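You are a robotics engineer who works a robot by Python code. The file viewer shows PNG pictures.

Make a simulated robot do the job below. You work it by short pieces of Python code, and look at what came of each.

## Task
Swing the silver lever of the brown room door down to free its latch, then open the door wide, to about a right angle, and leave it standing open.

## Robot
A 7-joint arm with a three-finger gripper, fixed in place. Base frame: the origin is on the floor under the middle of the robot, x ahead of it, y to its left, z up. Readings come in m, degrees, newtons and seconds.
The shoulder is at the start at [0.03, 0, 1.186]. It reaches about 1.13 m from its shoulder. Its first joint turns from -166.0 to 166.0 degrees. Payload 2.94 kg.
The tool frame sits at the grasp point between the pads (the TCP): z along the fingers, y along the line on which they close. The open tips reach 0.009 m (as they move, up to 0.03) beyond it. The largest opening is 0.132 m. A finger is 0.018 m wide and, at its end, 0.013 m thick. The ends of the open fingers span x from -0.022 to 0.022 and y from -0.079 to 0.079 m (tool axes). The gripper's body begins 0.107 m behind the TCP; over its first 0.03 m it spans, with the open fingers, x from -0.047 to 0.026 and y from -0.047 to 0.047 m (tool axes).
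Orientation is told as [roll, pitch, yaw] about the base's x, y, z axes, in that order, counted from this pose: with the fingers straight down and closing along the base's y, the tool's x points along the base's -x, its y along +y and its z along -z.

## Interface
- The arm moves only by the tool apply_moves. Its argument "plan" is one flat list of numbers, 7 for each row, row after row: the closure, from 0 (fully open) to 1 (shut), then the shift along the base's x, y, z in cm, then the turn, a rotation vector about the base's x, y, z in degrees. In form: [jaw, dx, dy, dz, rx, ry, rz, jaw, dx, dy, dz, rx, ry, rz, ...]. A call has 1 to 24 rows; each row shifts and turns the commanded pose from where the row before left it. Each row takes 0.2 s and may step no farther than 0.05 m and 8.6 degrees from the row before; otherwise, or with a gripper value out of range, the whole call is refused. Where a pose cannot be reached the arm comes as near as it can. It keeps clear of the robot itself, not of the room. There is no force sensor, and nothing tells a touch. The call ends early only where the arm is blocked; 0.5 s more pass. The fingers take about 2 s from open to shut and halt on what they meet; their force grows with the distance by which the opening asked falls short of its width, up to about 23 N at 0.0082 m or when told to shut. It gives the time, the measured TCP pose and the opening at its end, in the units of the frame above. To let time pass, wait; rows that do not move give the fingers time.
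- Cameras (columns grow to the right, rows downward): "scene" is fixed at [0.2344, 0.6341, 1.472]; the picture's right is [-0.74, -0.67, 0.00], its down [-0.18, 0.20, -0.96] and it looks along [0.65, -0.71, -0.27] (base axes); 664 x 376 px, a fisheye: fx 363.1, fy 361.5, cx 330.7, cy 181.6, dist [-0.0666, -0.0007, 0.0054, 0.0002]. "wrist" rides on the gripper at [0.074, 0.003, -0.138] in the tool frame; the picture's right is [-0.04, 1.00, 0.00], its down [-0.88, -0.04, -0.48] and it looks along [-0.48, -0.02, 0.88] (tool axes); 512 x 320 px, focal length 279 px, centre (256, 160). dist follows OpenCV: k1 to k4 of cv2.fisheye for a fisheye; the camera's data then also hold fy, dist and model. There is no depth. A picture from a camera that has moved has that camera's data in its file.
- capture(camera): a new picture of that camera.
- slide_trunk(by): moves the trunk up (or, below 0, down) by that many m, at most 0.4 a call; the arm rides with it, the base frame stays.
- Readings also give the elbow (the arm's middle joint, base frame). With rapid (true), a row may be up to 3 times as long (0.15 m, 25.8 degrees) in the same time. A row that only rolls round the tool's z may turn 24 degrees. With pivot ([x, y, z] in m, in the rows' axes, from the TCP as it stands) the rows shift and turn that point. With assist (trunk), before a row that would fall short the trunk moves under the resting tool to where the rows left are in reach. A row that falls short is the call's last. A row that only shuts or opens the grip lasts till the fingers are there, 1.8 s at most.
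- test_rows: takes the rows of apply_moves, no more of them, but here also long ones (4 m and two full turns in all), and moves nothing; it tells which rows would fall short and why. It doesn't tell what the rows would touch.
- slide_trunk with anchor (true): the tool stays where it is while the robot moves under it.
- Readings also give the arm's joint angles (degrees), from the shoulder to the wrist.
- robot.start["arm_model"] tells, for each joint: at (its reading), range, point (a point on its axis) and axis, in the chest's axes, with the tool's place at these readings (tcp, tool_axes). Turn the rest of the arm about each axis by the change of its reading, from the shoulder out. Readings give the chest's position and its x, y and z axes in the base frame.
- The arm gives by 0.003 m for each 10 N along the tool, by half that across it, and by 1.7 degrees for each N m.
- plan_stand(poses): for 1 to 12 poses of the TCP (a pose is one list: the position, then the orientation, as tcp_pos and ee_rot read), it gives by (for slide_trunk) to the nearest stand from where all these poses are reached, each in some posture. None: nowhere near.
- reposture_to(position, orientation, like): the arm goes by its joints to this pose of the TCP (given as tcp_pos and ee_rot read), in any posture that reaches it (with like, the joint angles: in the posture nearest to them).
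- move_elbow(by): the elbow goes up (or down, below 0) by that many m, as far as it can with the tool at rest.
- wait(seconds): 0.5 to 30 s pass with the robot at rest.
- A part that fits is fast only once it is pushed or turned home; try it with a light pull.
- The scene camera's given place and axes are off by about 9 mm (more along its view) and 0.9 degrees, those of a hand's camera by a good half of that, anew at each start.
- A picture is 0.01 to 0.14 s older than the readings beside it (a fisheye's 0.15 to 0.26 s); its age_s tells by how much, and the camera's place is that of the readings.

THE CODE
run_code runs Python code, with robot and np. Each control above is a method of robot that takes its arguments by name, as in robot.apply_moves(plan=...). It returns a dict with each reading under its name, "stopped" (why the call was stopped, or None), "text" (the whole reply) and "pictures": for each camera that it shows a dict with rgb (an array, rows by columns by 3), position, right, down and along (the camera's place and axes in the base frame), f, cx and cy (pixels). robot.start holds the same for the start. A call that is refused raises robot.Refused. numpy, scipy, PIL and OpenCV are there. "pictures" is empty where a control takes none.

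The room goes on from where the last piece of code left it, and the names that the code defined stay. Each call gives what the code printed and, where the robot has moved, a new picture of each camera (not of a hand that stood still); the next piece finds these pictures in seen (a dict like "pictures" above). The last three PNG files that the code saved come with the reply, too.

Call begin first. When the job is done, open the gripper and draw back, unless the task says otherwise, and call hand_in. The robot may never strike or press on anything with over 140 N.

Request:
begin()

```text
The code runs in /workdir/runs/start0.
clock: 0.0
tcp_pos: [0.633, 0.2449, 1.1631]
ee_rot: [0.0, 0.0, -0.1]
opening: 0.1321
joint angles: [-22.1, 22.4, 12.1, 77.8, 0.0, 67.5, 22.1]
elbow: [0.258, 0.0928, 1.5548]
trunk travel left (down, up): [-0.25, 0.29]
chest position: [0.0066, 0.0032, 1.185]
chest axes: [[1.0, -0.0002, -0.0049], [0.0002, 1.0, -0.0028], [0.005, 0.0028, 1.0]]
at 0 s; pictures: scene, wrist
```

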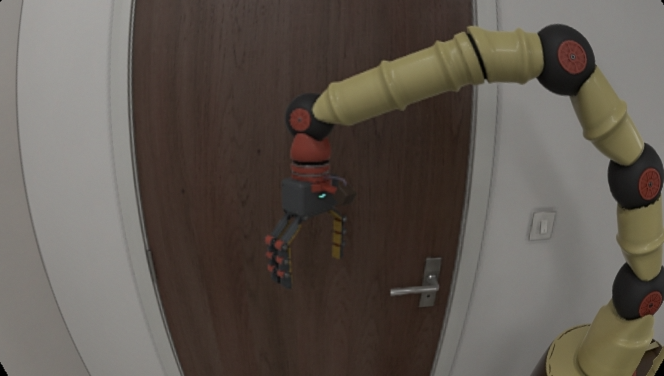

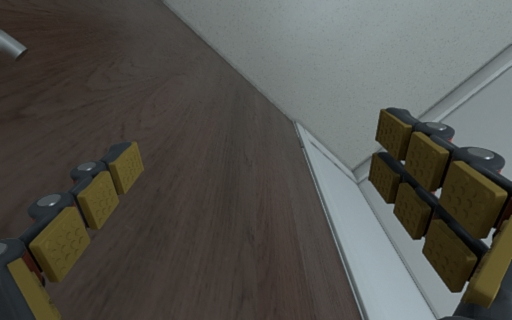

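```python
import json
from PIL import Image
print(robot.start.keys())
for k,v in robot.start.items():
    if k!='pictures': print(k, v)
for c,p in robot.start['pictures'].items():
    print(c,{k:v for k,v in p.items() if k!='rgb'})
    Image.fromarray(p['rgb']).resize((p['rgb'].shape[1]*2,p['rgb'].shape[0]*2),Image.LANCZOS).save(f'{c}0.png')
```

```text
dict_keys(['stopped', 'text', 'clock', 'tcp_pos', 'ee_rot', 'opening', 'joint angles', 'elbow', 'trunk travel left (down, up)', 'chest position', 'chest axes', 'pictures', 'arm_model'])
stopped None
text clock: 0.0
tcp_pos: [0.633, 0.2449, 1.1631]
ee_rot: [0.0, 0.0, -0.1]
opening: 0.1321
joint angles: [-22.1, 22.4, 12.1, 77.8, 0.0, 67.5, 22.1]
elbow: [0.258, 0.0928, 1.5548]
trunk travel left (down, up): [-0.25, 0.29]
chest position: [0.0066, 0.0032, 1.185]
chest axes: [[1.0, -0.0002, -0.0049], [0.0002, 1.0, -0.0028], [0.005, 0.0028, 1.0]]
clock 0.0
tcp_pos [0.633, 0.2449, 1.1631]
ee_rot [0.0, 0.0, -0.1]
opening 0.1321
joint angles [-22.1, 22.4, 12.1, 77.8, 0.0, 67.5, 22.1]
elbow [0.258, 0.0928, 1.5548]
trunk travel left (down, up) [-0.25, 0.29]
chest position [0.0066, 0.0032, 1.185]
chest axes [[1.0, -0.0002, -0.0049], [0.0002, 1.0, -0.0028], [0.005, 0.0028, 1.0]]
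arm_model {'at': [-22.06, 22.42, 12.08, 77.76, 0.01, 67.49, 22.07], 'range': [[-164.0, 164.0], [-84.0, 118.0], [-26.0, 95.0], [2.0, 147.0], [-164.0, 164.0], [-115.0, 115.0], [-172.0, 172.0]], 'point': [[0.025, -0.0028, -0.1768], [0.0241, -0.0033, 0.0012], [0.1021, 0.0282, 0.2084], [0.2505, 0.0881, 0.37], [0.3784, 0.14, 0.3592], [0.6197, 0.2379, 0.2543], [0.6203, 0.2382, 0.1843]], 'axis': [[0.0049, 0.0028, -1.0], [-0.3756, 0.9268, 0.0007], [-0.3756, 0.9268, 0.0007], [-0.3756, 0.9268, 0.0007], [0.8596, 0.3486, -0.3736], [-0.3755, 0.9268, 0.0008], [0.0089, 0.0045, -1.0]], 'slides': [False, False, False, False, False, False, False], 'tcp': [0.6221, 0.2391, -0.0136], 'tool_axes': [[-1.0, 0.0002, -0.0089], [0.0002, 1.0, 0.0045], [0.0089, 0.0045, -1.0]]}
scene {'position': array([0.2344, 0.6341, 1.472 ]), 'right': array([-0.7419, -0.6705,  0.    ]), 'down': array([-0.1792,  0.1983, -0.9636]), 'along': array([ 0.6461, -0.7149, -0.2672]), 'f': 363.1, 'cx': 330.7, 'cy': 181.6, 'fy': 361.5, 'dist': array([-0.0666, -0.0007,  0.0054,  0.0002]), 'model': 'fisheye', 'age_s': 0.183}
wrist {'position': array([0.562 , 0.2504, 1.3005]), 'right': array([4.39e-02, 9.99e-01, 2.00e-04]), 'down': array([ 0.8795, -0.0387,  0.4744]), 'along': array([ 0.474 , -0.0207, -0.8803]), 'f': 279.1, 'cx': 256.0, 'cy': 160.0, 'age_s': 0.027}
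at 0 s; pictures: scene0.png, wrist0.png
```

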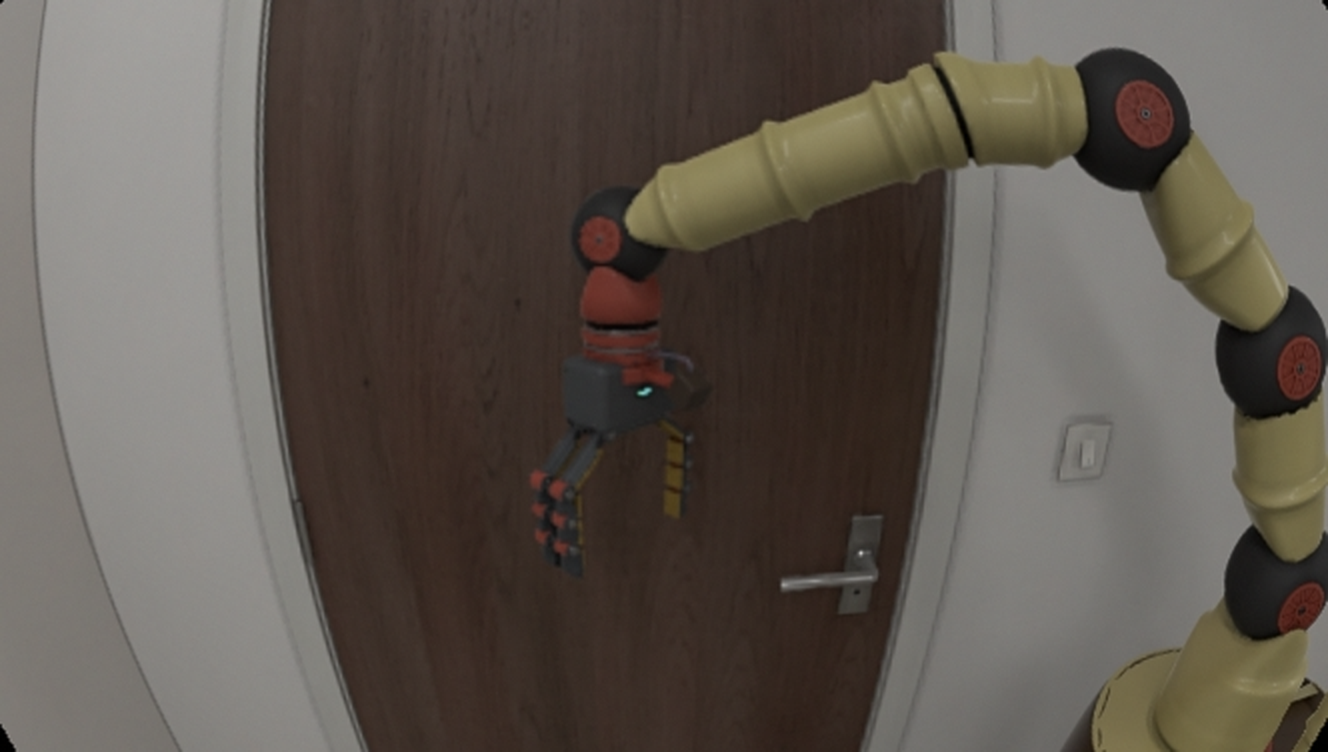

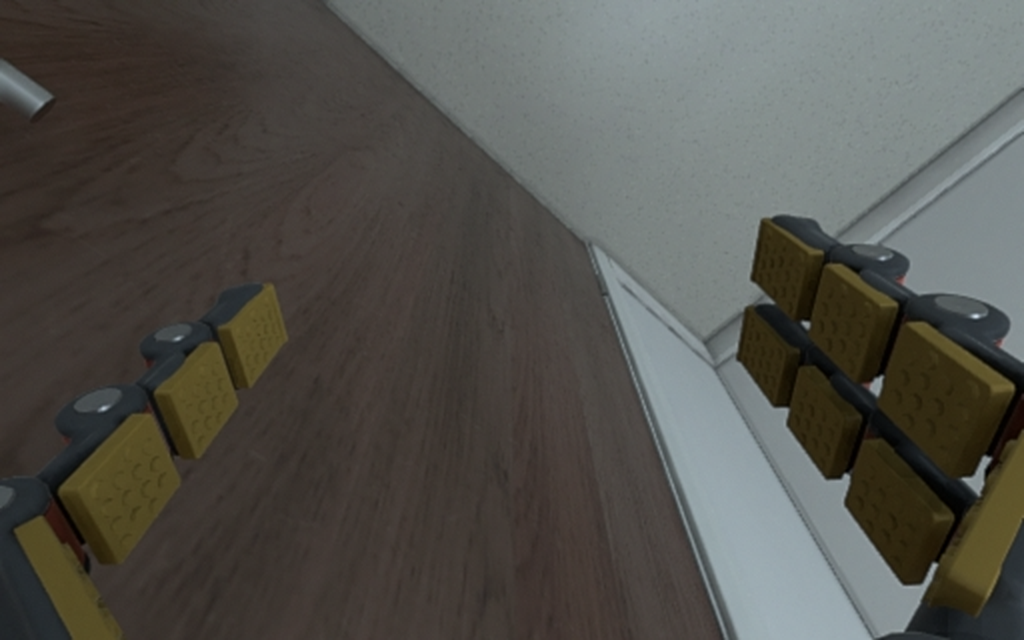

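```python
import cv2
from scipy.spatial.transform import Rotation as Rot
def ray(p,u,v):
    if p.get('model')=='fisheye':
        K=np.array([[p['f'],0,p['cx']],[0,p['fy'],p['cy']],[0,0,1.]])
        x,y=cv2.fisheye.undistortPoints(np.array([[[u,v]]],float),K,np.array(p['dist'],float))[0,0]
    else:
        x=(u-p['cx'])/p['f']; y=(v-p['cy'])/p['f']
    d=np.array(p['right'])*x+np.array(p['down'])*y+np.array(p['along'])
    return np.array(p['position']),d/np.linalg.norm(d)
def proj(p,X):
    d=np.array(X)-p['position']; c=np.array([d@p['right'],d@p['down'],d@p['along']])
    if p.get('model')=='fisheye':
        r=np.hypot(c[0],c[1]); th=np.arctan2(r,c[2]); k=p['dist']
        td=th*(1+k[0]*th**2+k[1]*th**4+k[2]*th**6+k[3]*th**8)
        return np.array([p['cx']+p['f']*td*c[0]/r,p['cy']+p['fy']*td*c[1]/r])
    return np.array([p['cx']+p['f']*c[0]/c[2],p['cy']+p['f']*c[1]/c[2]])
def onplane(p,u,v,P0,n):
    o,d=ray(p,u,v); t=((np.array(P0)-o)@n)/(d@n); return o+t*d
def tri(*rays):
    A=np.zeros((3,3));b=np.zeros(3)
    for o,d in rays:
        M=np.eye(3)-np.outer(d,d);A+=M;b+=M@o
    X=np.linalg.solve(A,b)
    return X,[np.linalg.norm(np.cross(X-o,d)) for o,d in rays]
np.set_printoptions(precision=4,suppress=True)
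S0=robot.start['pictures']['scene'];W0=robot.start['pictures']['wrist']
Z=np.array([0,0,1.])
for uv in [(325,0),(470,135),(590,242),(708,345),(1020,92),(840,235)]:
    print(uv,onplane(W0,uv[0]/2,uv[1]/2,[0,0,0],Z))
print(tri(ray(W0,42/2,110/2),ray(S0,783/2,585/2)))
```

```text
(325, 0) [ 0.5113 -0.1256  0.    ]
(470, 135) [0.7866 0.1463 0.    ]
(590, 242) [1.0528 0.4212 0.    ]
(708, 345) [1.3626 0.7475 0.    ]
(1020, 92) [0.7494 1.3455 0.    ]
(840, 235) [1.0616 1.0317 0.    ]
(array([0.5915, 0.0293, 1.0202]), [np.float64(0.002920716110960462), np.float64(0.0029207161109602985)])
at 0 s; pictures: none, as the robot has not moved
```

```python
AM=robot.start['arm_model']
R0=np.diag([-1.,1,-1])
def Rof(e): return Rot.from_euler('xyz',e,degrees=True).as_matrix()@R0
def Eof(R): return Rot.from_matrix(R@R0).as_euler('xyz',degrees=True)
def fk(q,chest=None,cax=None):
    chest=np.array(robot.start['chest position'] if chest is None else chest)
    C=np.array(robot.start['chest axes'] if cax is None else cax).T
    R=np.eye(3);t=np.zeros(3);pts=[]
    for i in range(7):
        p=np.array(AM['point'][i]);a=np.array(AM['axis'][i]);a=a/np.linalg.norm(a)
        pts.append(R@p+t)
        Ri=Rot.from_rotvec(a*np.radians(q[i]-AM['at'][i])).as_matrix()
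        t=t+R@(p-Ri@p);R=R@Ri
    pts.append(R@np.array(AM['tcp'])+t)
    Rt=R@np.array(AM['tool_axes']).T
    return np.array([chest+C@p for p in pts]),C@Rt
P,R=fk(robot.start['joint angles']);print(P,R)
def crop(p,box,s,name,gain=1.0):
    im=Image.fromarray(np.clip(p['rgb']*gain,0,255).astype(np.uint8)).crop(box)
    im.resize((im.width*s,im.height*s),Image.BICUBIC).save(name)
crop(S0,(370,230,490,330),8,'a.png',1.5)
crop(S0,(110,220,210,320),8,'b.png',1.5)
n=np.array([-0.710,0.704,0]);n/=np.linalg.norm(n);tt=np.array([n[1],-n[0],0]);H=np.array([1.05,0.42,0])
for nm,uv,off in [('edgeR',(940,300),0),('edgeR',(905,560),0),('edgeR',(865,740),0),('edgeL',(265,200),0),('edgeL',(298,500),0),('edgeL',(365,740),0),('plateTL',(853,516),0.005),('plateBR',(866,613),0.005),('lev',(783,585),.052),('lev',(872,576),.052),('root',(864,558),0.005)]:
    X=onplane(S0,uv[0]/2,uv[1]/2,H+n*off,n);print(nm,X,(X-H)@tt)
```

```text
[[ 0.0307 -0.0001  1.0081]
 [ 0.0307 -0.0001  1.1861]
 [ 0.1097  0.032   1.3929]
 [ 0.2588  0.0924  1.5536]
 [ 0.3866  0.1443  1.5419]
 [ 0.6273  0.242   1.4353]
 [ 0.6275  0.2421  1.3653]
 [ 0.6282  0.2424  1.1674]] [[-1.      0.0002  0.0032]
 [ 0.0001  1.      0.0012]
 [-0.0033  0.0012 -1.0001]]
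edgeR [ 0.506  -0.1286  1.3379] -0.772579724034032
edgeR [ 0.508  -0.1266  1.0061] -0.769707879475459
edgeR [ 0.508  -0.1267  0.6722] -0.7698230354257529
edgeL [1.0328 0.4027 1.4635] -0.024415373987773617
edgeL [1.0369 0.4068 1.1022] -0.018559038699466342
edgeL [1.0399 0.4098 0.6836] -0.01438798413594281
plateTL [ 0.5619 -0.0652  1.0795] -0.6881952804732281
plateBR [ 0.5356 -0.0917  0.9317] -0.7255597113572368
lev [0.5924 0.0324 1.0195] -0.5974585780554518
lev [ 0.5164 -0.0443  1.0213] -0.7053418696175336
root [ 0.5464 -0.0808  1.0185] -0.710200536067109
at 0 s; pictures: a.png, b.png
```

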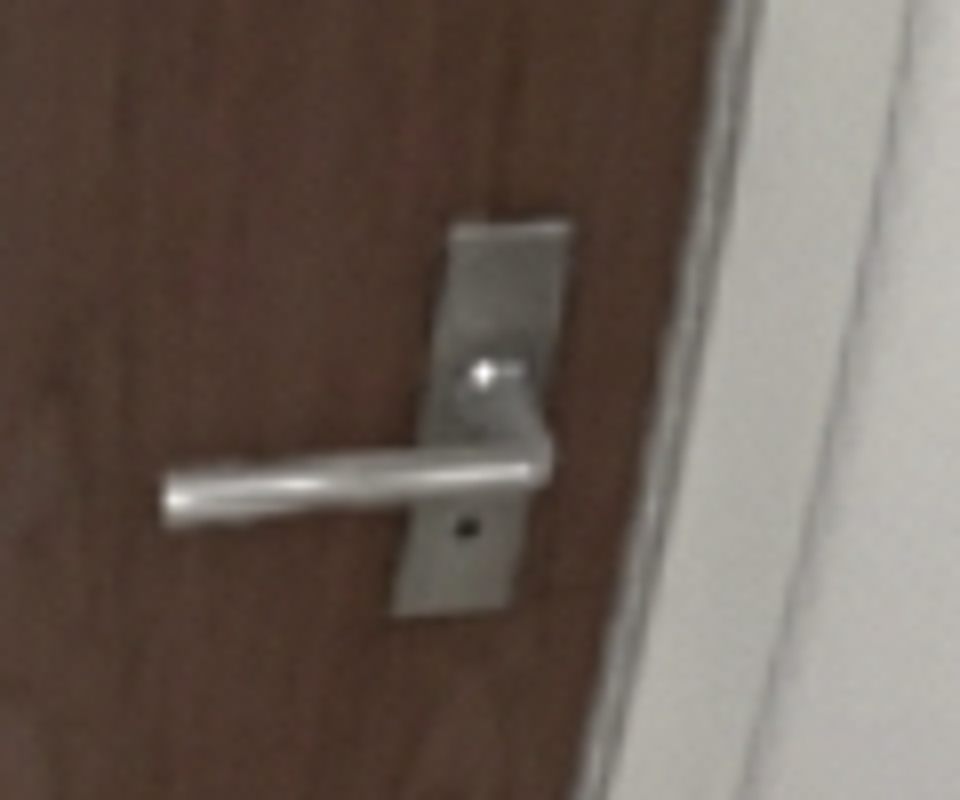

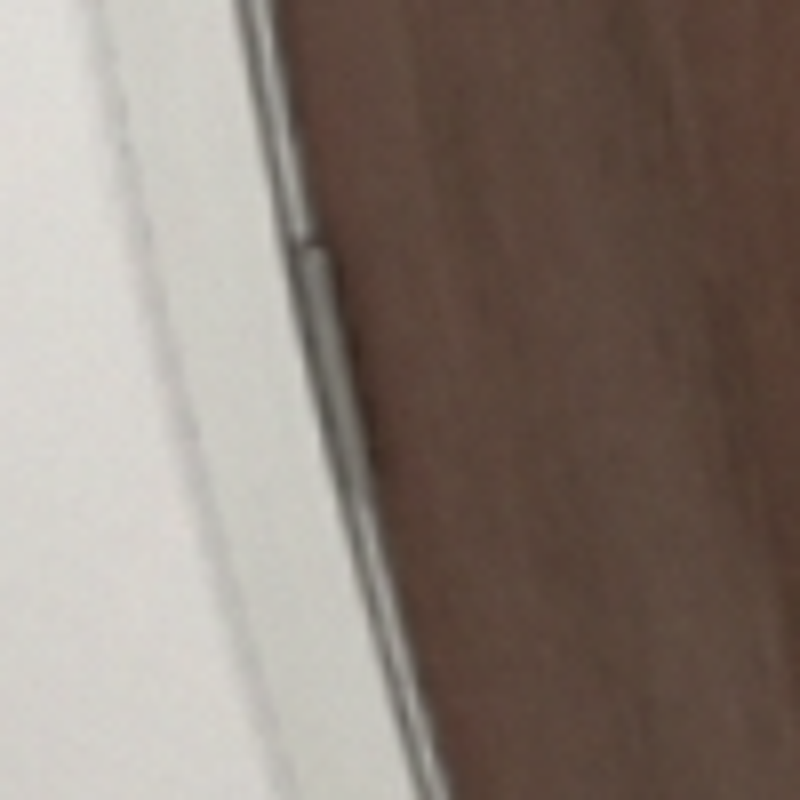

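```python
state={'p':np.array(robot.start['tcp_pos']),'R':Rof(robot.start['ee_rot']),'last':robot.start}
def rows_to(p0,R0_,p1,R1,jaw,step=0.03,ang=6.0):
    dp=np.array(p1)-p0; rv=Rot.from_matrix(R1@R0_.T).as_rotvec(degrees=True)
    N=int(max(1,np.ceil(np.linalg.norm(dp)/step),np.ceil(np.linalg.norm(rv)/ang)))
    return [[jaw,*(dp*100/N),*(rv/N)] for _ in range(N)]
def flat(rows): return [float(x) for r in rows for x in r]
def horiz(az):
    z=np.array([np.cos(np.radians(az)),np.sin(np.radians(az)),0]);y=Z
    return np.column_stack([np.cross(y,z),y,z])
az0=np.degrees(np.arctan2(-n[1],-n[0]));print(az0)
Lm=np.array([0.56,0.0,1.02])
rows=rows_to(state['p'],state['R'],Lm+0.15*n+Z*0.02,horiz(az0),0,ang=7.5)
print(len(rows))
r=robot.test_rows(plan=flat(rows));print(r['text'])
from scipy.optimize import least_squares
RG=np.array(AM['range'])
def ik(p,R,q0,chest=None,w=0.002):
    def f(q):
        P,Rt=fk(q,chest)
        return np.r_[(P[-1]-p),Rot.from_matrix(Rt@R.T).as_rotvec()*0.3,w*np.radians(q-q0)]
    s=least_squares(f,np.clip(q0,RG[:,0]+.01,RG[:,1]-.01),bounds=(RG[:,0],RG[:,1]))
    return s.x,np.linalg.norm(s.fun[:6])
q=np.array(robot.start['joint angles']);p=state['p'].copy();R=state['R'].copy()
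for row in rows:
    p=p+np.array(row[1:4])/100;R=Rot.from_rotvec(row[4:],degrees=True).as_matrix()@R
    q,e=ik(p,R,q);P,_=fk(q);print(q.round(0),round(e,4),((P-H)@n).round(2))
```

```text
-44.756879339583016
20
would fall short: row 12, 13, 14, 15, 16, 17, 18, 19, 20 (row 12: joint 3, 7 at its end (1 is at the shoulder); short by 0.005 m and 3.0 degrees; another posture of the arm reaches the last pose; with assist the robot looks for a place from which the rows are in reach)
[-22.  18.  14.  83.  -0.  59.  27.] 0.0 [0.43 0.43 0.4  0.34 0.29 0.19 0.18 0.17]
[-22.  13.  17.  89.  -1.  50.  33.] 0.0 [0.43 0.43 0.41 0.35 0.3  0.2  0.19 0.18]
[-22.   8.  19.  95.  -3.  42.  39.] 0.0 [0.43 0.43 0.42 0.36 0.31 0.22 0.21 0.18]
[-23.   4.  22. 100.  -7.  33.  48.] 0.0 [0.43 0.43 0.42 0.37 0.32 0.23 0.22 0.18]
[-23.  -1.  25. 104. -14.  26.  61.] 0.0 [0.43 0.43 0.43 0.38 0.33 0.25 0.23 0.18]
[-25.  -7.  32. 105. -28.  20.  79.] 0.0 [0.43 0.43 0.44 0.39 0.35 0.27 0.25 0.18]
[-26. -18.  48. 101. -45.  19. 102.] 0.0 [0.43 0.43 0.45 0.4  0.36 0.29 0.26 0.18]
[-28. -30.  64.  95. -59.  21. 121.] 0.0 [0.43 0.43 0.46 0.41 0.37 0.31 0.28 0.18]
[-30. -40.  78.  91. -70.  24. 137.] 0.0 [0.43 0.43 0.47 0.42 0.39 0.33 0.29 0.19]
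[-33. -49.  88.  89. -78.  29. 151.] 0.0 [0.43 0.43 0.47 0.43 0.4  0.35 0.31 0.19]
[-35. -55.  95.  88. -85.  35. 164.] 0.0 [0.43 0.43 0.46 0.43 0.41 0.37 0.32 0.19]
[-38. -55.  95.  89. -87.  41. 172.] 0.0135 [0.43 0.43 0.45 0.43 0.41 0.38 0.33 0.19]
[-39. -56.  95.  89. -83.  46. 172.] 0.0424 [0.43 0.43 0.45 0.43 0.42 0.39 0.34 0.19]
[-40. -57.  95.  89. -80.  50. 172.] 0.0722 [0.43 0.43 0.44 0.43 0.42 0.4  0.34 0.19]
[-41. -59.  95.  89. -77.  53. 172.] 0.1024 [0.43 0.43 0.44 0.43 0.42 0.4  0.34 0.19]
[-41. -61.  95.  90. -75.  55. 172.] 0.133 [0.43 0.43 0.44 0.43 0.42 0.4  0.34 0.18]
[-40. -65.  95.  91. -73.  57. 172.] 0.1636 [0.43 0.43 0.45 0.43 0.42 0.4  0.34 0.18]
[-39. -72.  95.  96. -71.  57. 172.] 0.1941 [0.43 0.43 0.45 0.44 0.42 0.39 0.34 0.17]
[-36. -84.  95. 104. -70.  55. 172.] 0.2231 [0.43 0.43 0.46 0.45 0.43 0.39 0.33 0.17]
[-34. -84.  95. 103. -68.  56. 172.] 0.2521 [0.43 0.43 0.47 0.45 0.43 0.38 0.32 0.16]
at 0 s; pictures: scene, wrist
```

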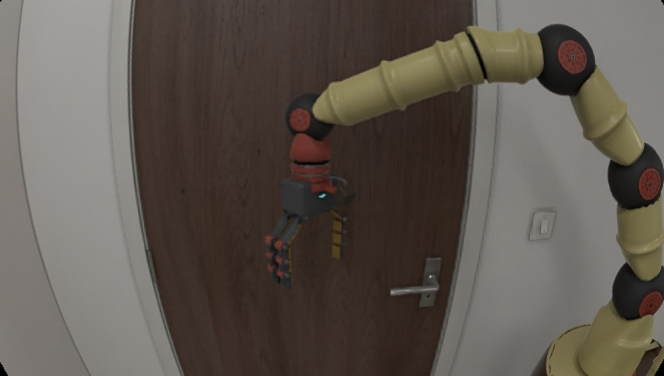

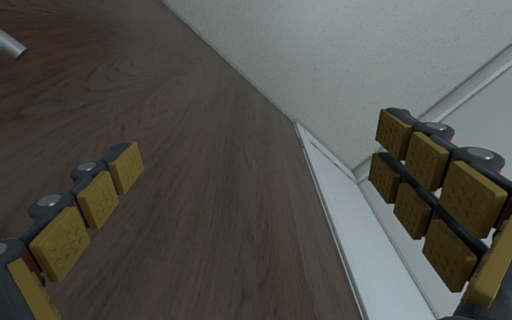

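```python
def rotax(a,deg): return Rot.from_rotvec(np.array(a)*np.radians(deg)).as_matrix()
H=np.array([1.04,0.415,0]); Piv=np.array([0.513,-0.045,1.02])
def grasp_pose(phi,th,G,Rg):
    A=rotax(n,phi);B=rotax(Z,-th)
    p=Piv+A@(G-Piv);p=H+B@(p-H);return p,B@A@Rg
def door_dist(P,th,w=0.77):
    # distance of arm centre line from the door slab
    B=rotax(Z,-th);u=B@(-tt);m=B@n;out=[]
    for a,b in zip(P[:-1],P[1:]):
        X=a+np.linspace(0,1,12)[:,None]*(b-a)-H
        s=X@u;d=X@m
        out.append(np.min(np.hypot(np.maximum(0,np.maximum(s-w,-s)),np.maximum(0,np.maximum(d,-0.04-d)))))
    return np.array(out)
G=Piv+tt*0.075
for dz in [0,-0.2]:
  ch=np.array(robot.start['chest position'])+Z*dz
  for roll in [0,180]:
    for q5 in [-80,80]:
        Rg=horiz(az0)@rotax(Z,roll)
        best=None
        for q7 in [-150,-50,50,150]:
            q,e=ik(G,Rg,np.array([-25,20,50,100,q5,90*(1 if q5<0 else -1),q7.__float__()]),ch)
            if e<1e-3 and np.sign(q[4])==np.sign(q5): best=q;break
        print('dz',dz,'roll',roll,'q5',q5)
        if best is None: print('none');continue
        q=best
        for phi,th in [(0,0),(40,0),(40,6),(0,8),(0,20),(0,30),(0,35),(0,40)]:
            q,e=ik(*grasp_pose(phi,th,G,Rg),q,ch);P,_=fk(q,ch);print('  ',phi,th,q.round(0),round(e,3),door_dist(P,th).round(2))
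```

```text
dz 0 roll 0 q5 -80
   0 0 [ -30.   15.   60.   95. -105.   87. -100.] 0.0 [0.49 0.45 0.35 0.33 0.32 0.25 0.05]
   40 0 [ -29.   24.   57.   96. -106.   89. -133.] 0.0 [0.49 0.42 0.34 0.32 0.32 0.25 0.05]
   40 6 [ -39.   26.   55.   93.  -90.   90. -135.] 0.0 [0.42 0.36 0.32 0.32 0.32 0.25 0.05]
   0 8 [ -42.   18.   58.   90.  -85.   91. -104.] 0.0 [0.4  0.36 0.3  0.31 0.31 0.25 0.05]
   0 20 [ -55.   28.   51.   77.  -63.  101. -111.] 0.0 [0.32 0.25 0.2  0.22 0.26 0.25 0.05]
   0 30 [ -60.   42.   42.   61.  -51.  114. -116.] 0.0 [0.33 0.21 0.12 0.14 0.21 0.25 0.05]
   0 35 [ -61.   70.  -10.   85.  -45.  115. -114.] 0.011 [0.35 0.17 0.09 0.11 0.19 0.24 0.05]
   0 40 [ -63.   71.  -11.   79.  -42.  115. -115.] 0.051 [0.39 0.19 0.06 0.06 0.14 0.22 0.03]
dz 0 roll 0 q5 80
   0 0 [-30.   5.  76.  84.  75. -86.  75.] 0.0 [0.49 0.47 0.36 0.34 0.32 0.25 0.05]
   40 0 [-29.  15.  72.  86.  74. -88.  42.] 0.0 [0.49 0.45 0.35 0.33 0.32 0.25 0.05]
   40 6 [-39.  17.  70.  83.  90. -90.  40.] 0.0 [0.42 0.38 0.32 0.32 0.32 0.25 0.05]
   0 8 [-42.   8.  74.  79.  95. -92.  71.] 0.0 [0.4  0.38 0.3  0.3  0.31 0.25 0.05]
   0 20 [ -55.   21.   66.   65.  116. -103.   65.] 0.0 [0.32 0.27 0.21 0.21 0.25 0.25 0.05]
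   0 30 [ -60.   39.   50.   54.  128. -115.   62.] 0.0 [0.33 0.21 0.12 0.13 0.2  0.25 0.05]
   0 35 [ -61.   70.  -10.   85.  135. -115.   66.] 0.011 [0.35 0.17 0.09 0.11 0.19 0.24 0.05]
   0 40 [ -63.   71.  -11.   79.  138. -115.   65.] 0.051 [0.39 0.19 0.06 0.06 0.14 0.22 0.03]
dz 0 roll 180 q5 -80
   0 0 [ -30.    4.   76.   84. -105.   86.   75.] 0.0 [0.49 0.47 0.36 0.34 0.32 0.25 0.05]
   40 0 [ -29.   14.   72.   85. -106.   88.   42.] 0.0 [0.49 0.45 0.35 0.33 0.32 0.25 0.05]
   40 6 [-39.  17.  71.  83. -90.  90.  40.] 0.0 [0.42 0.38 0.32 0.32 0.32 0.25 0.05]
   0 8 [-42.   8.  74.  79. -85.  92.  71.] 0.0 [0.4  0.38 0.3  0.3  0.31 0.25 0.05]
   0 20 [-55.  21.  66.  65. -64. 103.  65.] 0.0 [0.32 0.27 0.21 0.21 0.25 0.25 0.05]
   0 30 [-60.  39.  50.  54. -52. 115.  62.] 0.0 [0.33 0.21 0.12 0.13 0.2  0.25 0.05]
   0 35 [-61.  70. -10.  85. -45. 115.  66.] 0.011 [0.35 0.17 0.09 0.11 0.19 0.24 0.05]
   0 40 [-63.  71. -11.  79. -42. 115.  65.] 0.051 [0.39 0.19 0.06 0.06 0.14 0.22 0.03]
dz 0 roll 180 q5 80
   0 0 [ -30.   15.   60.   95.   75.  -87. -100.] 0.0 [0.49 0.45 0.35 0.33 0.32 0.25 0.05]
   40 0 [ -29.   25.   57.   96.   74.  -89. -132.] 0.0 [0.49 0.42 0.33 0.32 0.32 0.25 0.05]
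   40 6 [ -39.   26.   55.   94.   90.  -90. -135.] 0.0 [0.42 0.36 0.32 0.32 0.32 0.25 0.05]
   0 8 [ -42.   18.   58.   90.   95.  -91. -103.] 0.0 [0.4  0.36 0.3  0.31 0.31 0.25 0.05]
   0 20 [ -55.   28.   51.   77.  117. -101. -111.] 0.0 [0.32 0.25 0.2  0.22 0.26 0.25 0.05]
   0 30 [ -60.   42.   42.   62.  129. -114. -116.] 0.0 [0.33 0.21 0.12 0.14 0.21 0.25 0.05]
   0 35 [ -61.   70.  -10.   85.  135. -115. -114.] 0.011 [0.35 0.17 0.09 0.11 0.19 0.24 0.05]
   0 40 [ -63.   71.  -11.   79.  138. -115. -115.] 0.051 [0.39 0.19 0.06 0.06 0.14 0.22 0.03]
dz -0.2 roll 0 q5 -80
   0 0 [ -30.   -7.   47.  109. -103.   82. -120.] 0.0 [0.49 0.49 0.4  0.36 0.32 0.25 0.05]
   40 0 [ -29.   -0.   45.  113. -105.   84. -151.] 0.0 [0.49 0.49 0.38 0.35 0.32 0.25 0.05]
   40 6 [ -39.    2.   44.  110.  -90.   90. -154.] 0.0 [0.42 0.41 0.33 0.32 0.32 0.25 0.05]
   0 8 [ -42.   -2.   46.  104.  -86.   93. -123.] 0.0 [0.4  0.4  0.32 0.3  0.3  0.25 0.05]
   0 20 [ -55.   10.   41.   89.  -67.  108. -126.] 0.0 [0.32 0.29 0.21 0.2  0.23 0.25 0.05]
   0 30 [ -60.   45.  -10.  102.  -55.  115. -123.] 0.021 [0.33 0.2  0.12 0.12 0.18 0.24 0.04]
   0 35 [ -62.   48.  -11.   96.  -51.  115. -124.] 0.059 [0.35 0.2  0.09 0.09 0.13 0.22 0.03]
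   0 40 [ -63.   50.  -11.   90.  -49.  115. -125.] 0.099 [0.39 0.23 0.09 0.06 0.08 0.2  0.01]
dz -0.2 roll 0 q5 80
   0 0 [-30. -17.  61. 100.  77. -81.  55.] 0.0 [0.49 0.49 0.41 0.36 0.32 0.25 0.05]
   40 0 [-29. -10.  59. 105.  75. -83.  24.] 0.0 [0.49 0.49 0.39 0.35 0.32 0.25 0.05]
   40 6 [-39.  -7.  58. 101.  90. -90.  22.] 0.0 [0.42 0.42 0.33 0.32 0.32 0.25 0.05]
   0 8 [-42. -12.  60.  94.  94. -93.  53.] 0.0 [0.4  0.4  0.32 0.3  0.3  0.25 0.05]
   0 20 [ -55.    3.   55.   79.  112. -110.   51.] 0.0 [0.32 0.32 0.21 0.2  0.22 0.25 0.05]
   0 30 [ -60.   45.  -10.  102.  125. -115.   57.] 0.021 [0.33 0.2  0.12 0.12 0.18 0.24 0.04]
   0 35 [ -62.   48.  -11.   96.  129. -115.   56.] 0.06 [0.35 0.2  0.09 0.09 0.13 0.22 0.03]
   0 40 [ -63.   50.  -11.   90.  131. -115.   55.] 0.099 [0.39 0.23 0.09 0.06 0.08 0.2  0.01]
dz -0.2 roll 180 q5 -80
   0 0 [ -30.  -17.   62.   99. -103.   81.   55.] 0.0 [0.49 0.49 0.41 0.36 0.32 0.25 0.05]
   40 0 [ -29.  -10.   59.  104. -105.   83.   24.] 0.0 [0.49 0.49 0.39 0.35 0.32 0.25 0.05]
   40 6 [-39.  -7.  58. 101. -90.  90.  22.] 0.0 [0.42 0.42 0.33 0.32 0.32 0.25 0.05]
   0 8 [-42. -12.  61.  94. -86.  93.  52.] 0.0 [0.4  0.4  0.32 0.3  0.3  0.25 0.05]
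   0 20 [-55.   3.  56.  78. -68. 110.  50.] 0.0 [0.32 0.32 0.21 0.2  0.22 0.25 0.05]
   0 30 [-60.  45. -10. 102. -55. 115.  57.] 0.021 [0.33 0.2  0.12 0.12 0.18 0.24 0.04]
   0 35 [-62.  48. -11.  96. -51. 115.  56.] 0.059 [0.35 0.2  0.09 0.09 0.13 0.22 0.03]
   0 40 [-63.  50. -11.  90. -49. 115.  55.] 0.099 [0.39 0.23 0.09 0.06 0.08 0.2  0.01]
dz -0.2 roll 180 q5 80
   0 0 [ -30.   -7.   47.  109.   77.  -82. -120.] 0.0 [0.49 0.49 0.4  0.36 0.32 0.25 0.05]
   40 0 [ -29.    0.   45.  113.   75.  -84. -151.] 0.0 [0.49 0.49 0.38 0.35 0.32 0.25 0.05]
   40 6 [ -39.    3.   44.  110.   90.  -90. -154.] 0.0 [0.42 0.41 0.33 0.32 0.32 0.25 0.05]
   0 8 [ -42.   -2.   45.  104.   94.  -93. -123.] 0.0 [0.4  0.4  0.32 0.3  0.3  0.25 0.05]
   0 20 [ -55.   11.   41.   89.  114. -108. -126.] 0.0 [0.32 0.29 0.21 0.2  0.23 0.25 0.05]
   0 30 [ -60.   45.  -10.  102.  125. -115. -123.] 0.021 [0.33 0.2  0.12 0.12 0.18 0.24 0.04]
   0 35 [ -62.   48.  -11.   96.  129. -115. -124.] 0.06 [0.35 0.2  0.09 0.09 0.13 0.22 0.03]
   0 40 [ -63.   50.  -11.   90.  131. -115. -125.] 0.099 [0.39 0.23 0.09 0.06 0.08 0.2  0.01]
at 0 s; pictures: none, as the robot has not moved
```

```python
pv=G+0.14*n+Z*0.02;Rv=horiz(az0)
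q0=np.array(robot.start['joint angles'])
for seed in ([-45,5,65,95,-85,87,-100],[-45,5,65,95,95,-87,75]):
    qv,e=ik(pv,Rv,np.array(seed,float));print(qv.round(1),e)
    for s in np.linspace(0,1,11):
        P,_=fk(q0+(qv-q0)*s);print(P[-1].round(3),((P-H)@n).round(2))
```

```text
[ -50.3    7.4   65.4   94.7  -85.1   91.1 -102.4] 1.8575131035521388e-06
[0.628 0.242 1.167] [0.42 0.42 0.39 0.33 0.27 0.17 0.17 0.17]
[0.591 0.219 1.126] [0.42 0.42 0.4  0.34 0.29 0.2  0.2  0.18]
[0.559 0.193 1.094] [0.42 0.42 0.4  0.35 0.31 0.24 0.22 0.19]
[0.531 0.166 1.071] [0.42 0.42 0.41 0.36 0.33 0.27 0.25 0.19]
[0.509 0.14  1.057] [0.42 0.42 0.41 0.37 0.35 0.3  0.27 0.18]
[0.494 0.118 1.049] [0.42 0.42 0.42 0.38 0.36 0.34 0.3  0.18]
[0.484 0.102 1.046] [0.42 0.42 0.42 0.4  0.38 0.37 0.32 0.17]
[0.478 0.092 1.045] [0.42 0.42 0.42 0.41 0.4  0.39 0.34 0.17]
[0.474 0.09  1.045] [0.42 0.42 0.42 0.42 0.42 0.42 0.36 0.17]
[0.471 0.095 1.044] [0.42 0.42 0.43 0.43 0.44 0.44 0.37 0.18]
[0.466 0.107 1.04 ] [0.42 0.42 0.43 0.45 0.45 0.46 0.39 0.19]
[-50.3   6.8  66.3  94.1  94.9 -91.1  77.3] 2.1028235501607945e-06
[0.628 0.242 1.167] [0.42 0.42 0.39 0.33 0.27 0.17 0.17 0.17]
[0.638 0.32  1.128] [0.42 0.42 0.4  0.34 0.29 0.2  0.21 0.22]
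[0.647 0.382 1.1  ] [0.42 0.42 0.4  0.35 0.31 0.24 0.24 0.26]
[0.656 0.42  1.078] [0.42 0.42 0.41 0.36 0.33 0.27 0.27 0.28]
[0.664 0.431 1.057] [0.42 0.42 0.41 0.37 0.35 0.3  0.3  0.28]
[0.666 0.415 1.037] [0.42 0.42 0.42 0.38 0.36 0.34 0.32 0.27]
[0.657 0.373 1.017] [0.42 0.42 0.42 0.4  0.38 0.37 0.33 0.24]
[0.634 0.313 1.002] [0.42 0.42 0.42 0.41 0.4  0.39 0.35 0.22]
[0.593 0.241 0.998] [0.42 0.42 0.42 0.42 0.42 0.42 0.36 0.19]
[0.536 0.169 1.011] [0.42 0.42 0.43 0.43 0.44 0.44 0.37 0.18]
[0.466 0.107 1.04 ] [0.42 0.42 0.43 0.45 0.45 0.46 0.39 0.19]
at 0 s; pictures: none, as the robot has not moved
```

```python
qv,e=ik(pv,Rv,np.array([-45,5,65,95,-85,87,-100],float))
def upd(r,show=True):
    state['last']=r;state['p']=np.array(r['tcp_pos']);state['R']=Rof(r['ee_rot'])
    if show: print(r['text'])
    return r
r=upd(robot.reposture_to(position=pv.tolist(),orientation=Eof(Rv).tolist(),like=qv.tolist()))
W1=robot.capture(camera='wrist')['pictures']['wrist']
def up(p,name,s=2,gain=1.0,rot=0):
    im=Image.fromarray(np.clip(p['rgb']*gain,0,255).astype(np.uint8))
    im=im.resize((im.width*s,im.height*s),Image.BICUBIC)
    if rot: im=im.rotate(rot,expand=True)
    im.save(name)
up(W1,'a.png',3,1.2)
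```

```text
clock: 3.8
tcp_pos: [0.4676, 0.1075, 1.0403]
ee_rot: [90.2, -0.2, -134.8]
opening: 0.1321
joint angles: [-50.3, 26.7, 30.5, 118.9, -85.0, 90.5, -93.8]
elbow: [0.2283, 0.2387, 1.4511]
trunk travel left (down, up): [-0.25, 0.29]
chest position: [0.0033, 0.0043, 1.165]
chest axes: [[1.0, 0.0, -0.0032], [0.0, 1.0, -0.0035], [0.0032, 0.0035, 1.0]]
at 4 s; pictures: scene, wrist, a.png
```

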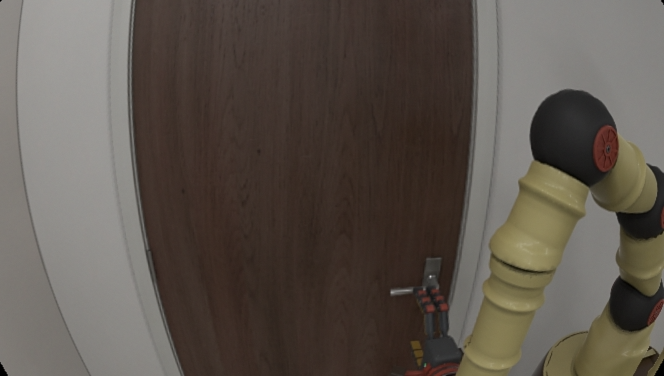

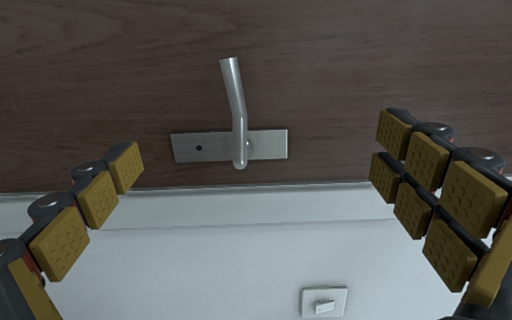

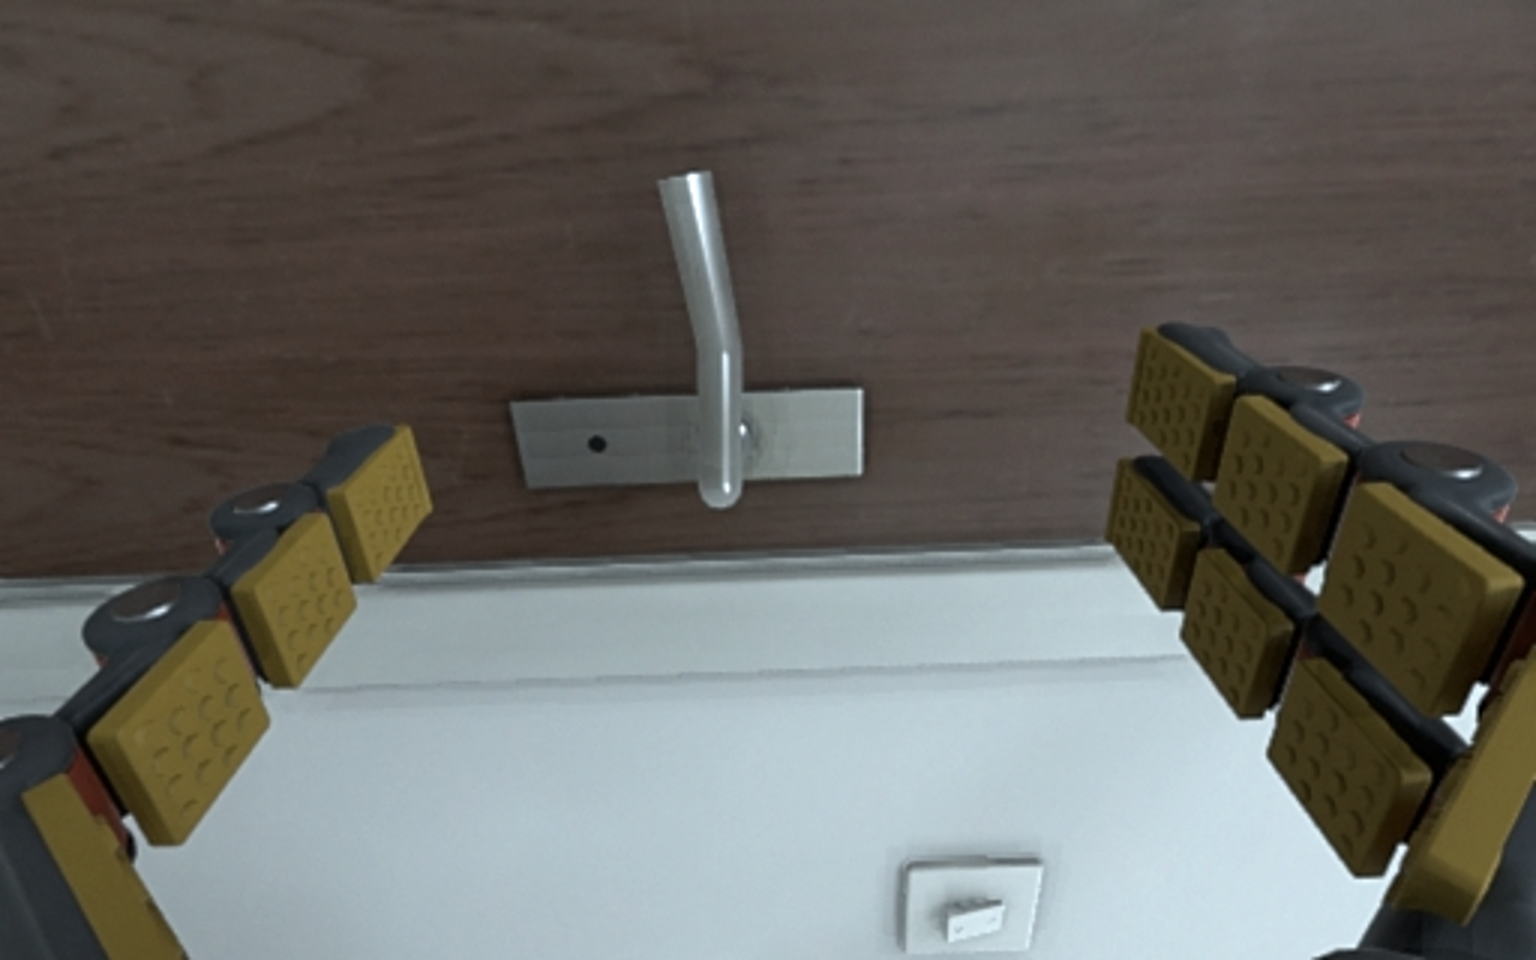

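```python
cmd={'p':pv.copy(),'R':Rv.copy(),'jaw':0.0}
def run_rows(rows,show=True,**kw):
    r=None
    for i in range(0,len(rows),24):
        ch=rows[i:i+24]
        r=robot.apply_moves(plan=flat(ch),**kw)
        for row in ch:
            cmd['p']=cmd['p']+np.array(row[1:4])/100;cmd['R']=Rot.from_rotvec(row[4:],degrees=True).as_matrix()@cmd['R'];cmd['jaw']=row[0]
        upd(r,False)
        if r['stopped']: print('STOPPED',r['stopped']);break
    if show:
        print(r['text']);print('err mm',((state['p']-cmd['p'])*1000).round(1),'deg',Rot.from_matrix(state['R']@cmd['R'].T).as_rotvec(degrees=True).round(1))
    return r
def goto(p,R=None,jaw=None,step=0.03,ang=6.0,show=True):
    return run_rows(rows_to(cmd['p'],cmd['R'],p,cmd['R'] if R is None else R,cmd['jaw'] if jaw is None else jaw,step,ang),show)
def cap(c='wrist'): return robot.capture(camera=c)['pictures'][c]
goto(pv+Z*0.09-0.02*n);W2=cap()
goto(pv-Z*0.11-0.02*n);W3=cap()
up(W2,'a.png',3,1.2);up(W3,'b.png',3,1.2)
```

```text
clock: 5.1
tcp_pos: [0.4785, 0.094, 1.1304]
ee_rot: [90.0, -0.3, -134.7]
opening: 0.1321
joint angles: [-47.5, 16.3, 25.7, 124.8, -87.8, 90.5, -103.2]
elbow: [0.1943, 0.1792, 1.5232]
joints allow a turn about the tool's z of: [290.0, -70.0]
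trunk travel left (down, up): [-0.237, 0.303]
chest position: [0.0035, 0.0037, 1.172]
chest axes: [[1.0, 0.0, -0.0028], [0.0, 1.0, -0.0027], [0.0028, 0.0027, 1.0]]
err mm [-2.1  1.3  0.4] deg [-0.2  0.2  0.1]
clock: 7.0
tcp_pos: [0.4818, 0.0954, 0.9307]
ee_rot: [90.5, -0.3, -134.9]
opening: 0.1321
joint angles: [-47.3, 43.0, 35.4, 107.1, -87.8, 90.2, -84.5]
elbow: [0.2884, 0.2808, 1.3501]
joints allow a turn about the tool's z of: [270.0, -90.0]
trunk travel left (down, up): [-0.244, 0.296]
chest position: [0.0049, 0.005, 1.1788]
chest axes: [[1.0, 0.0, -0.004], [0.0, 1.0, -0.0041], [0.004, 0.0041, 1.0]]
err mm [1.2 2.7 0.7] deg [-0.6 -0.1 -0.1]
at 7 s; pictures: scene, wrist, a.png, b.png
```

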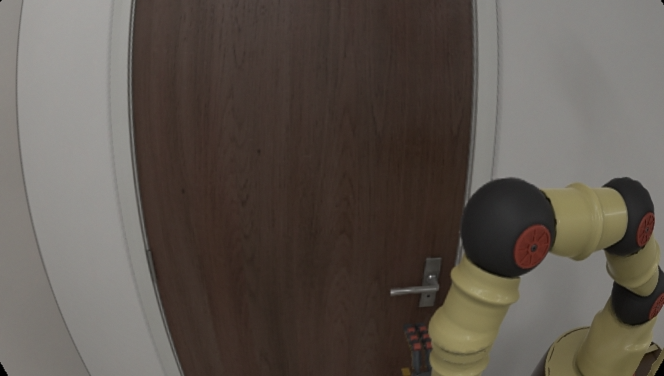

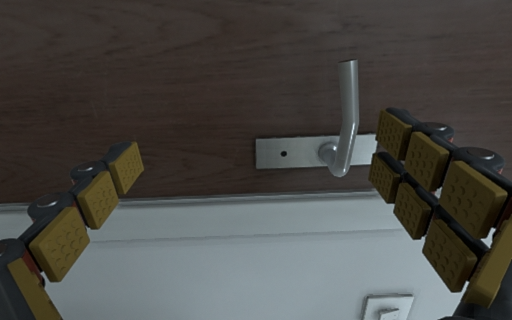

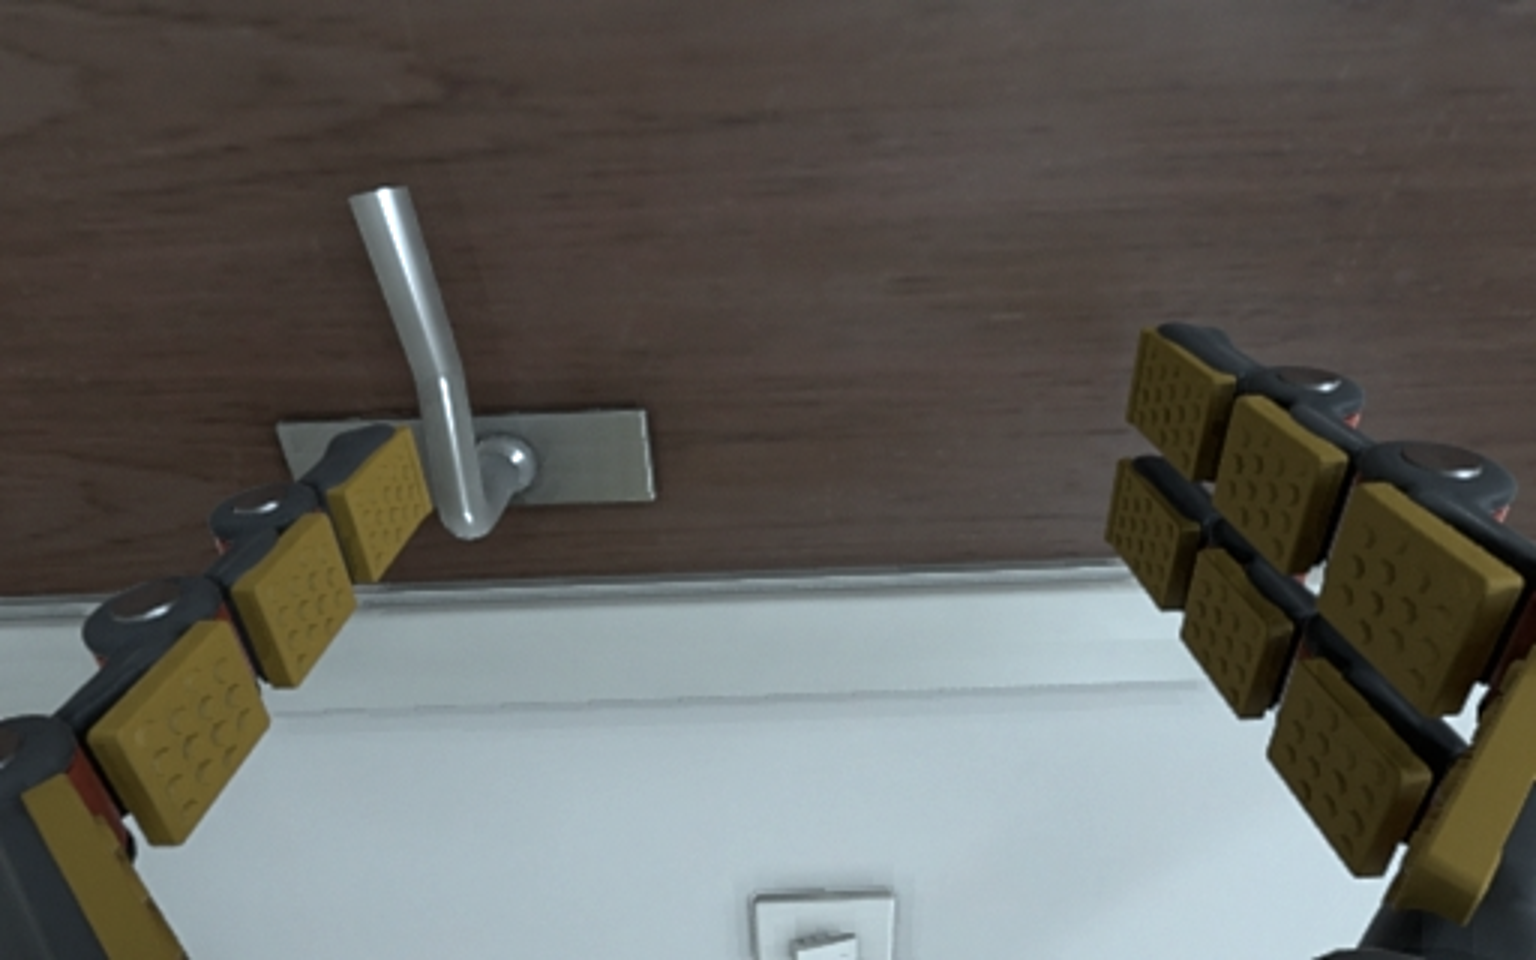

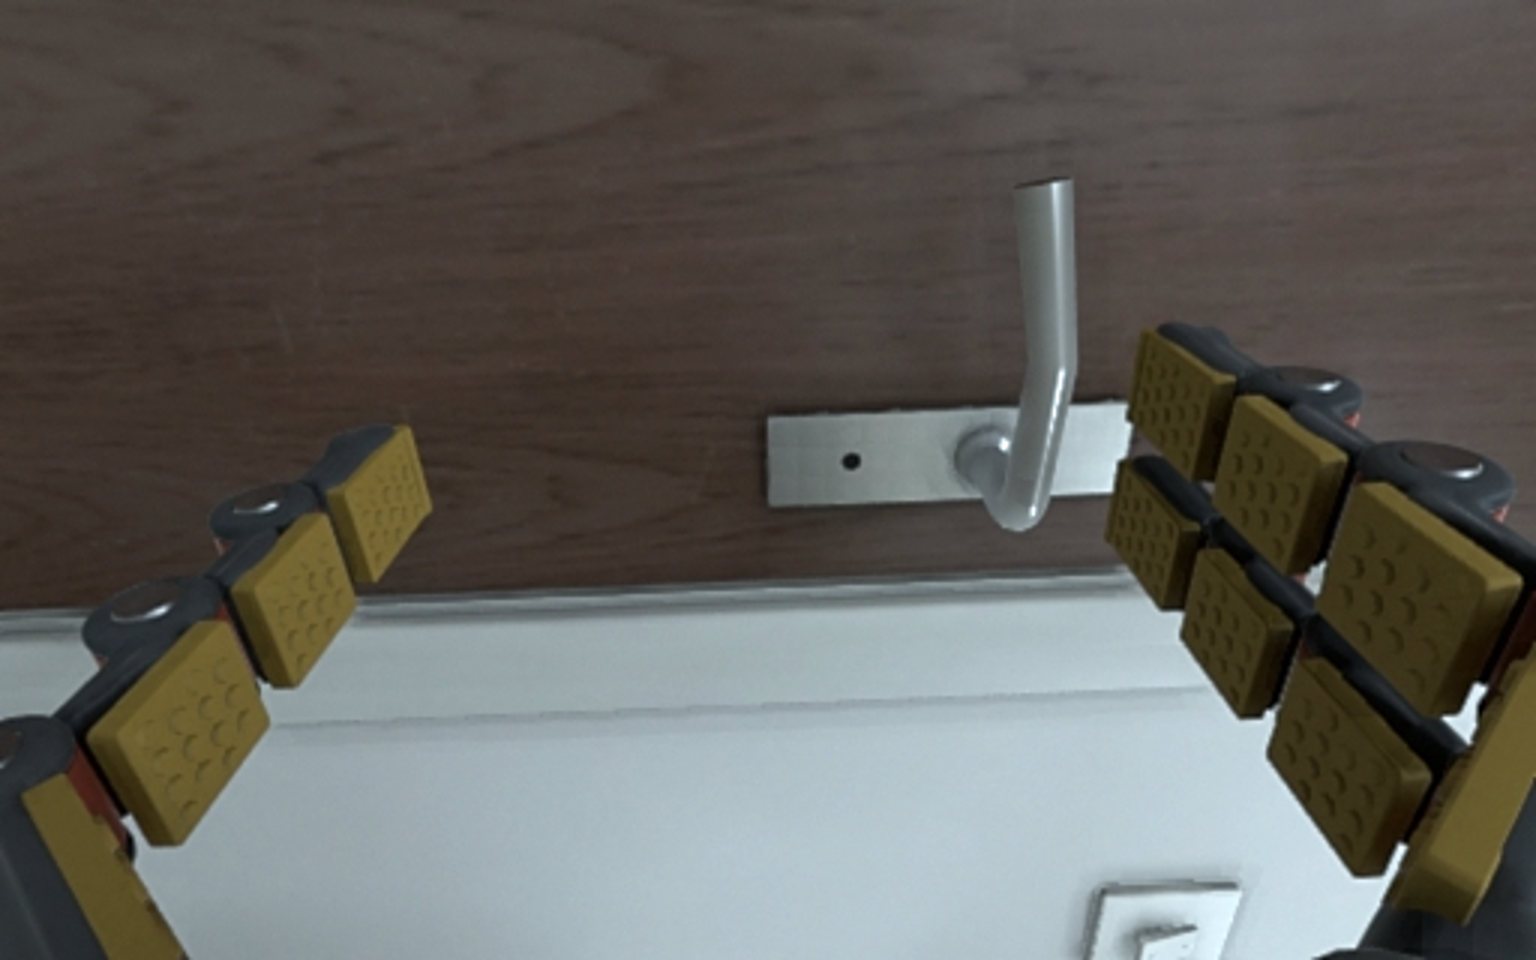

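```python
def T(name,*obs,s=3):
    X,e=tri(*[ray(p,u/s,v/s) for p,u,v in obs]);print(name,X,'t %.4f n %.4f'%((X-H)@tt,(X-H)@n),np.round(e,4));return X
tip=T('tip',(W1,684,177),(W2,378,194),(W3,1044,185))
bend=T('bend',(W1,719,345),(W2,440,372),(W3,1053,362))
cor=T('corner',(W1,720,487),(W2,467,517),(W3,1020,507))
root=T('root',(W2,505,465),(W3,985,458))
T('key',(W1,597,443),(W3,851,461))
T('pl1',(W1,511,402),(W2,277,423),(W3,768,416))
T('pl2',(W1,863,389),(W2,646,410))
T('pl3',(W1,863,474),(W2,654,499))
T('pl4',(W1,528,488),(W3,770,506))
T('sw',(W1,905,862),(W2,755,895),(W3,1100,888))
# dense door plane from SIFT matches
def matches(A,B):
    cl=cv2.createCLAHE(4,(4,4));g=[cl.apply(cv2.cvtColor(cv2.resize(x['rgb'],None,fx=2,fy=2,interpolation=cv2.INTER_CUBIC),cv2.COLOR_RGB2GRAY)) for x in (A,B)]
    s=cv2.SIFT_create(contrastThreshold=0.02);k1,d1=s.detectAndCompute(g[0],None);k2,d2=s.detectAndCompute(g[1],None)
    out=[]
    for a,b in cv2.BFMatcher().knnMatch(d1,d2,k=2):
        if a.distance<0.7*b.distance:
            p1=np.array(k1[a.queryIdx].pt)/2;p2=np.array(k2[a.trainIdx].pt)/2
            if np.linalg.norm(p1-p2)<10: continue
            X,e=tri(ray(A,*p1),ray(B,*p2))
            if max(e)<0.003: out.append(X)
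    return np.array(out)
for A,B in [(W1,W2),(W1,W3),(W2,W3)]:
    X=matches(A,B);d=np.c_[(X-H)@tt,(X-H)@n,X[:,2]];m=np.abs(d[:,1]-np.median(d[:,1]))<0.01
    print(len(X),m.sum(),np.linalg.lstsq(np.c_[np.ones(m.sum()),d[m,0]+0.65,d[m,2]-1.02],d[m,1],rcond=None)[0])
```

```text
tip [0.59   0.0336 1.015 ] t -0.5877 n 0.0510 [0.0007 0.0004 0.0005]
bend [ 0.5486 -0.0017  1.0227] t -0.6419 n 0.0556 [0.0006 0.0006 0.0003]
corner [ 0.5112 -0.0437  1.0189] t -0.6981 n 0.0526 [0.0008 0.0008 0.001 ]
root [ 0.5424 -0.0808  1.0179] t -0.7024 n 0.0043 [0.0003 0.0003]
key [ 0.5444 -0.0831  0.9635] t -0.7026 n 0.0012 [0. 0.]
pl1 [ 0.558  -0.0651  0.9304] t -0.6803 n 0.0042 [0.0006 0.0004 0.0007]
pl2 [ 0.558  -0.0662  1.0783] t -0.6810 n 0.0034 [0.0002 0.0002]
pl3 [ 0.5277 -0.089   1.0783] t -0.7186 n 0.0089 [0. 0.]
pl4 [ 0.5305 -0.0994  0.9293] t -0.7240 n -0.0004 [0.0004 0.0004]
sw [ 0.346  -0.2838  1.108 ] t -0.9848 n 0.0008 [0.0002 0.0011 0.001 ]
59 48 [ 0.0042 -0.0151 -0.0169]
45 39 [-0.0036 -0.0134 -0.0135]
18 15 [-0.0015 -0.0033 -0.0197]
at 7 s; pictures: none, as the robot has not moved
```

```python
crop(W0,(280,105,380,320),5,'a.png',1.4)
for uv in [(604,293),(640,395),(680,520),(718,635)]:
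    X=onplane(W0,uv[0]/2,uv[1]/2,H+n*0.003,n);print(uv,X,(X-H)@tt)
for uv in [(149.5,251),(155,280)]:
    X=onplane(S0,uv[0],uv[1],H+n*0.003,n);print(uv,X,(X-H)@tt)
print(proj(S0,root),proj(S0,tip),proj(S0,cor))
goto(pv-Z*0.02,jaw=0.0,show=False)
r=run_rows([[0.87,0,0,0,0,0,0]])
W4=cap();up(W4,'b.png',3,1.2)
```

```text
(604, 293) [1.0252 0.4044 0.3467] -0.01792335324068296
(640, 395) [1.0287 0.4078 0.6678] -0.01304796501900514
(680, 520) [1.0247 0.4039 0.8909] -0.0186454458151218
(718, 635) [1.024  0.4031 1.0136] -0.01967803876232953
(149.5, 251) [1.0291 0.4083 1.1029] -0.01245499730988256
(155, 280) [1.0317 0.4109 1.0199] -0.008817433795262633
[433.3851 279.6686] [391.9022 294.6873] [437.6987 289.6071]
clock: 10.2
tcp_pos: [0.465, 0.1041, 1.0194]
ee_rot: [90.1, -0.4, -134.8]
opening: 0.0169
joint angles: [-50.2, 31.6, 33.1, 115.5, -85.0, 90.1, -89.8]
elbow: [0.2438, 0.2581, 1.4367]
joints allow a turn about the tool's z of: [280.0, -80.0]
trunk travel left (down, up): [-0.25, 0.29]
chest position: [0.0036, 0.0049, 1.1852]
chest axes: [[1.0, 0.0, -0.0033], [0.0, 1.0, -0.0037], [0.0033, 0.0037, 1.0]]
err mm [-1.4 -2.7 -0.6] deg [-0.4  0.2 -0. ]
at 10 s; pictures: scene, wrist, a.png, b.png
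```

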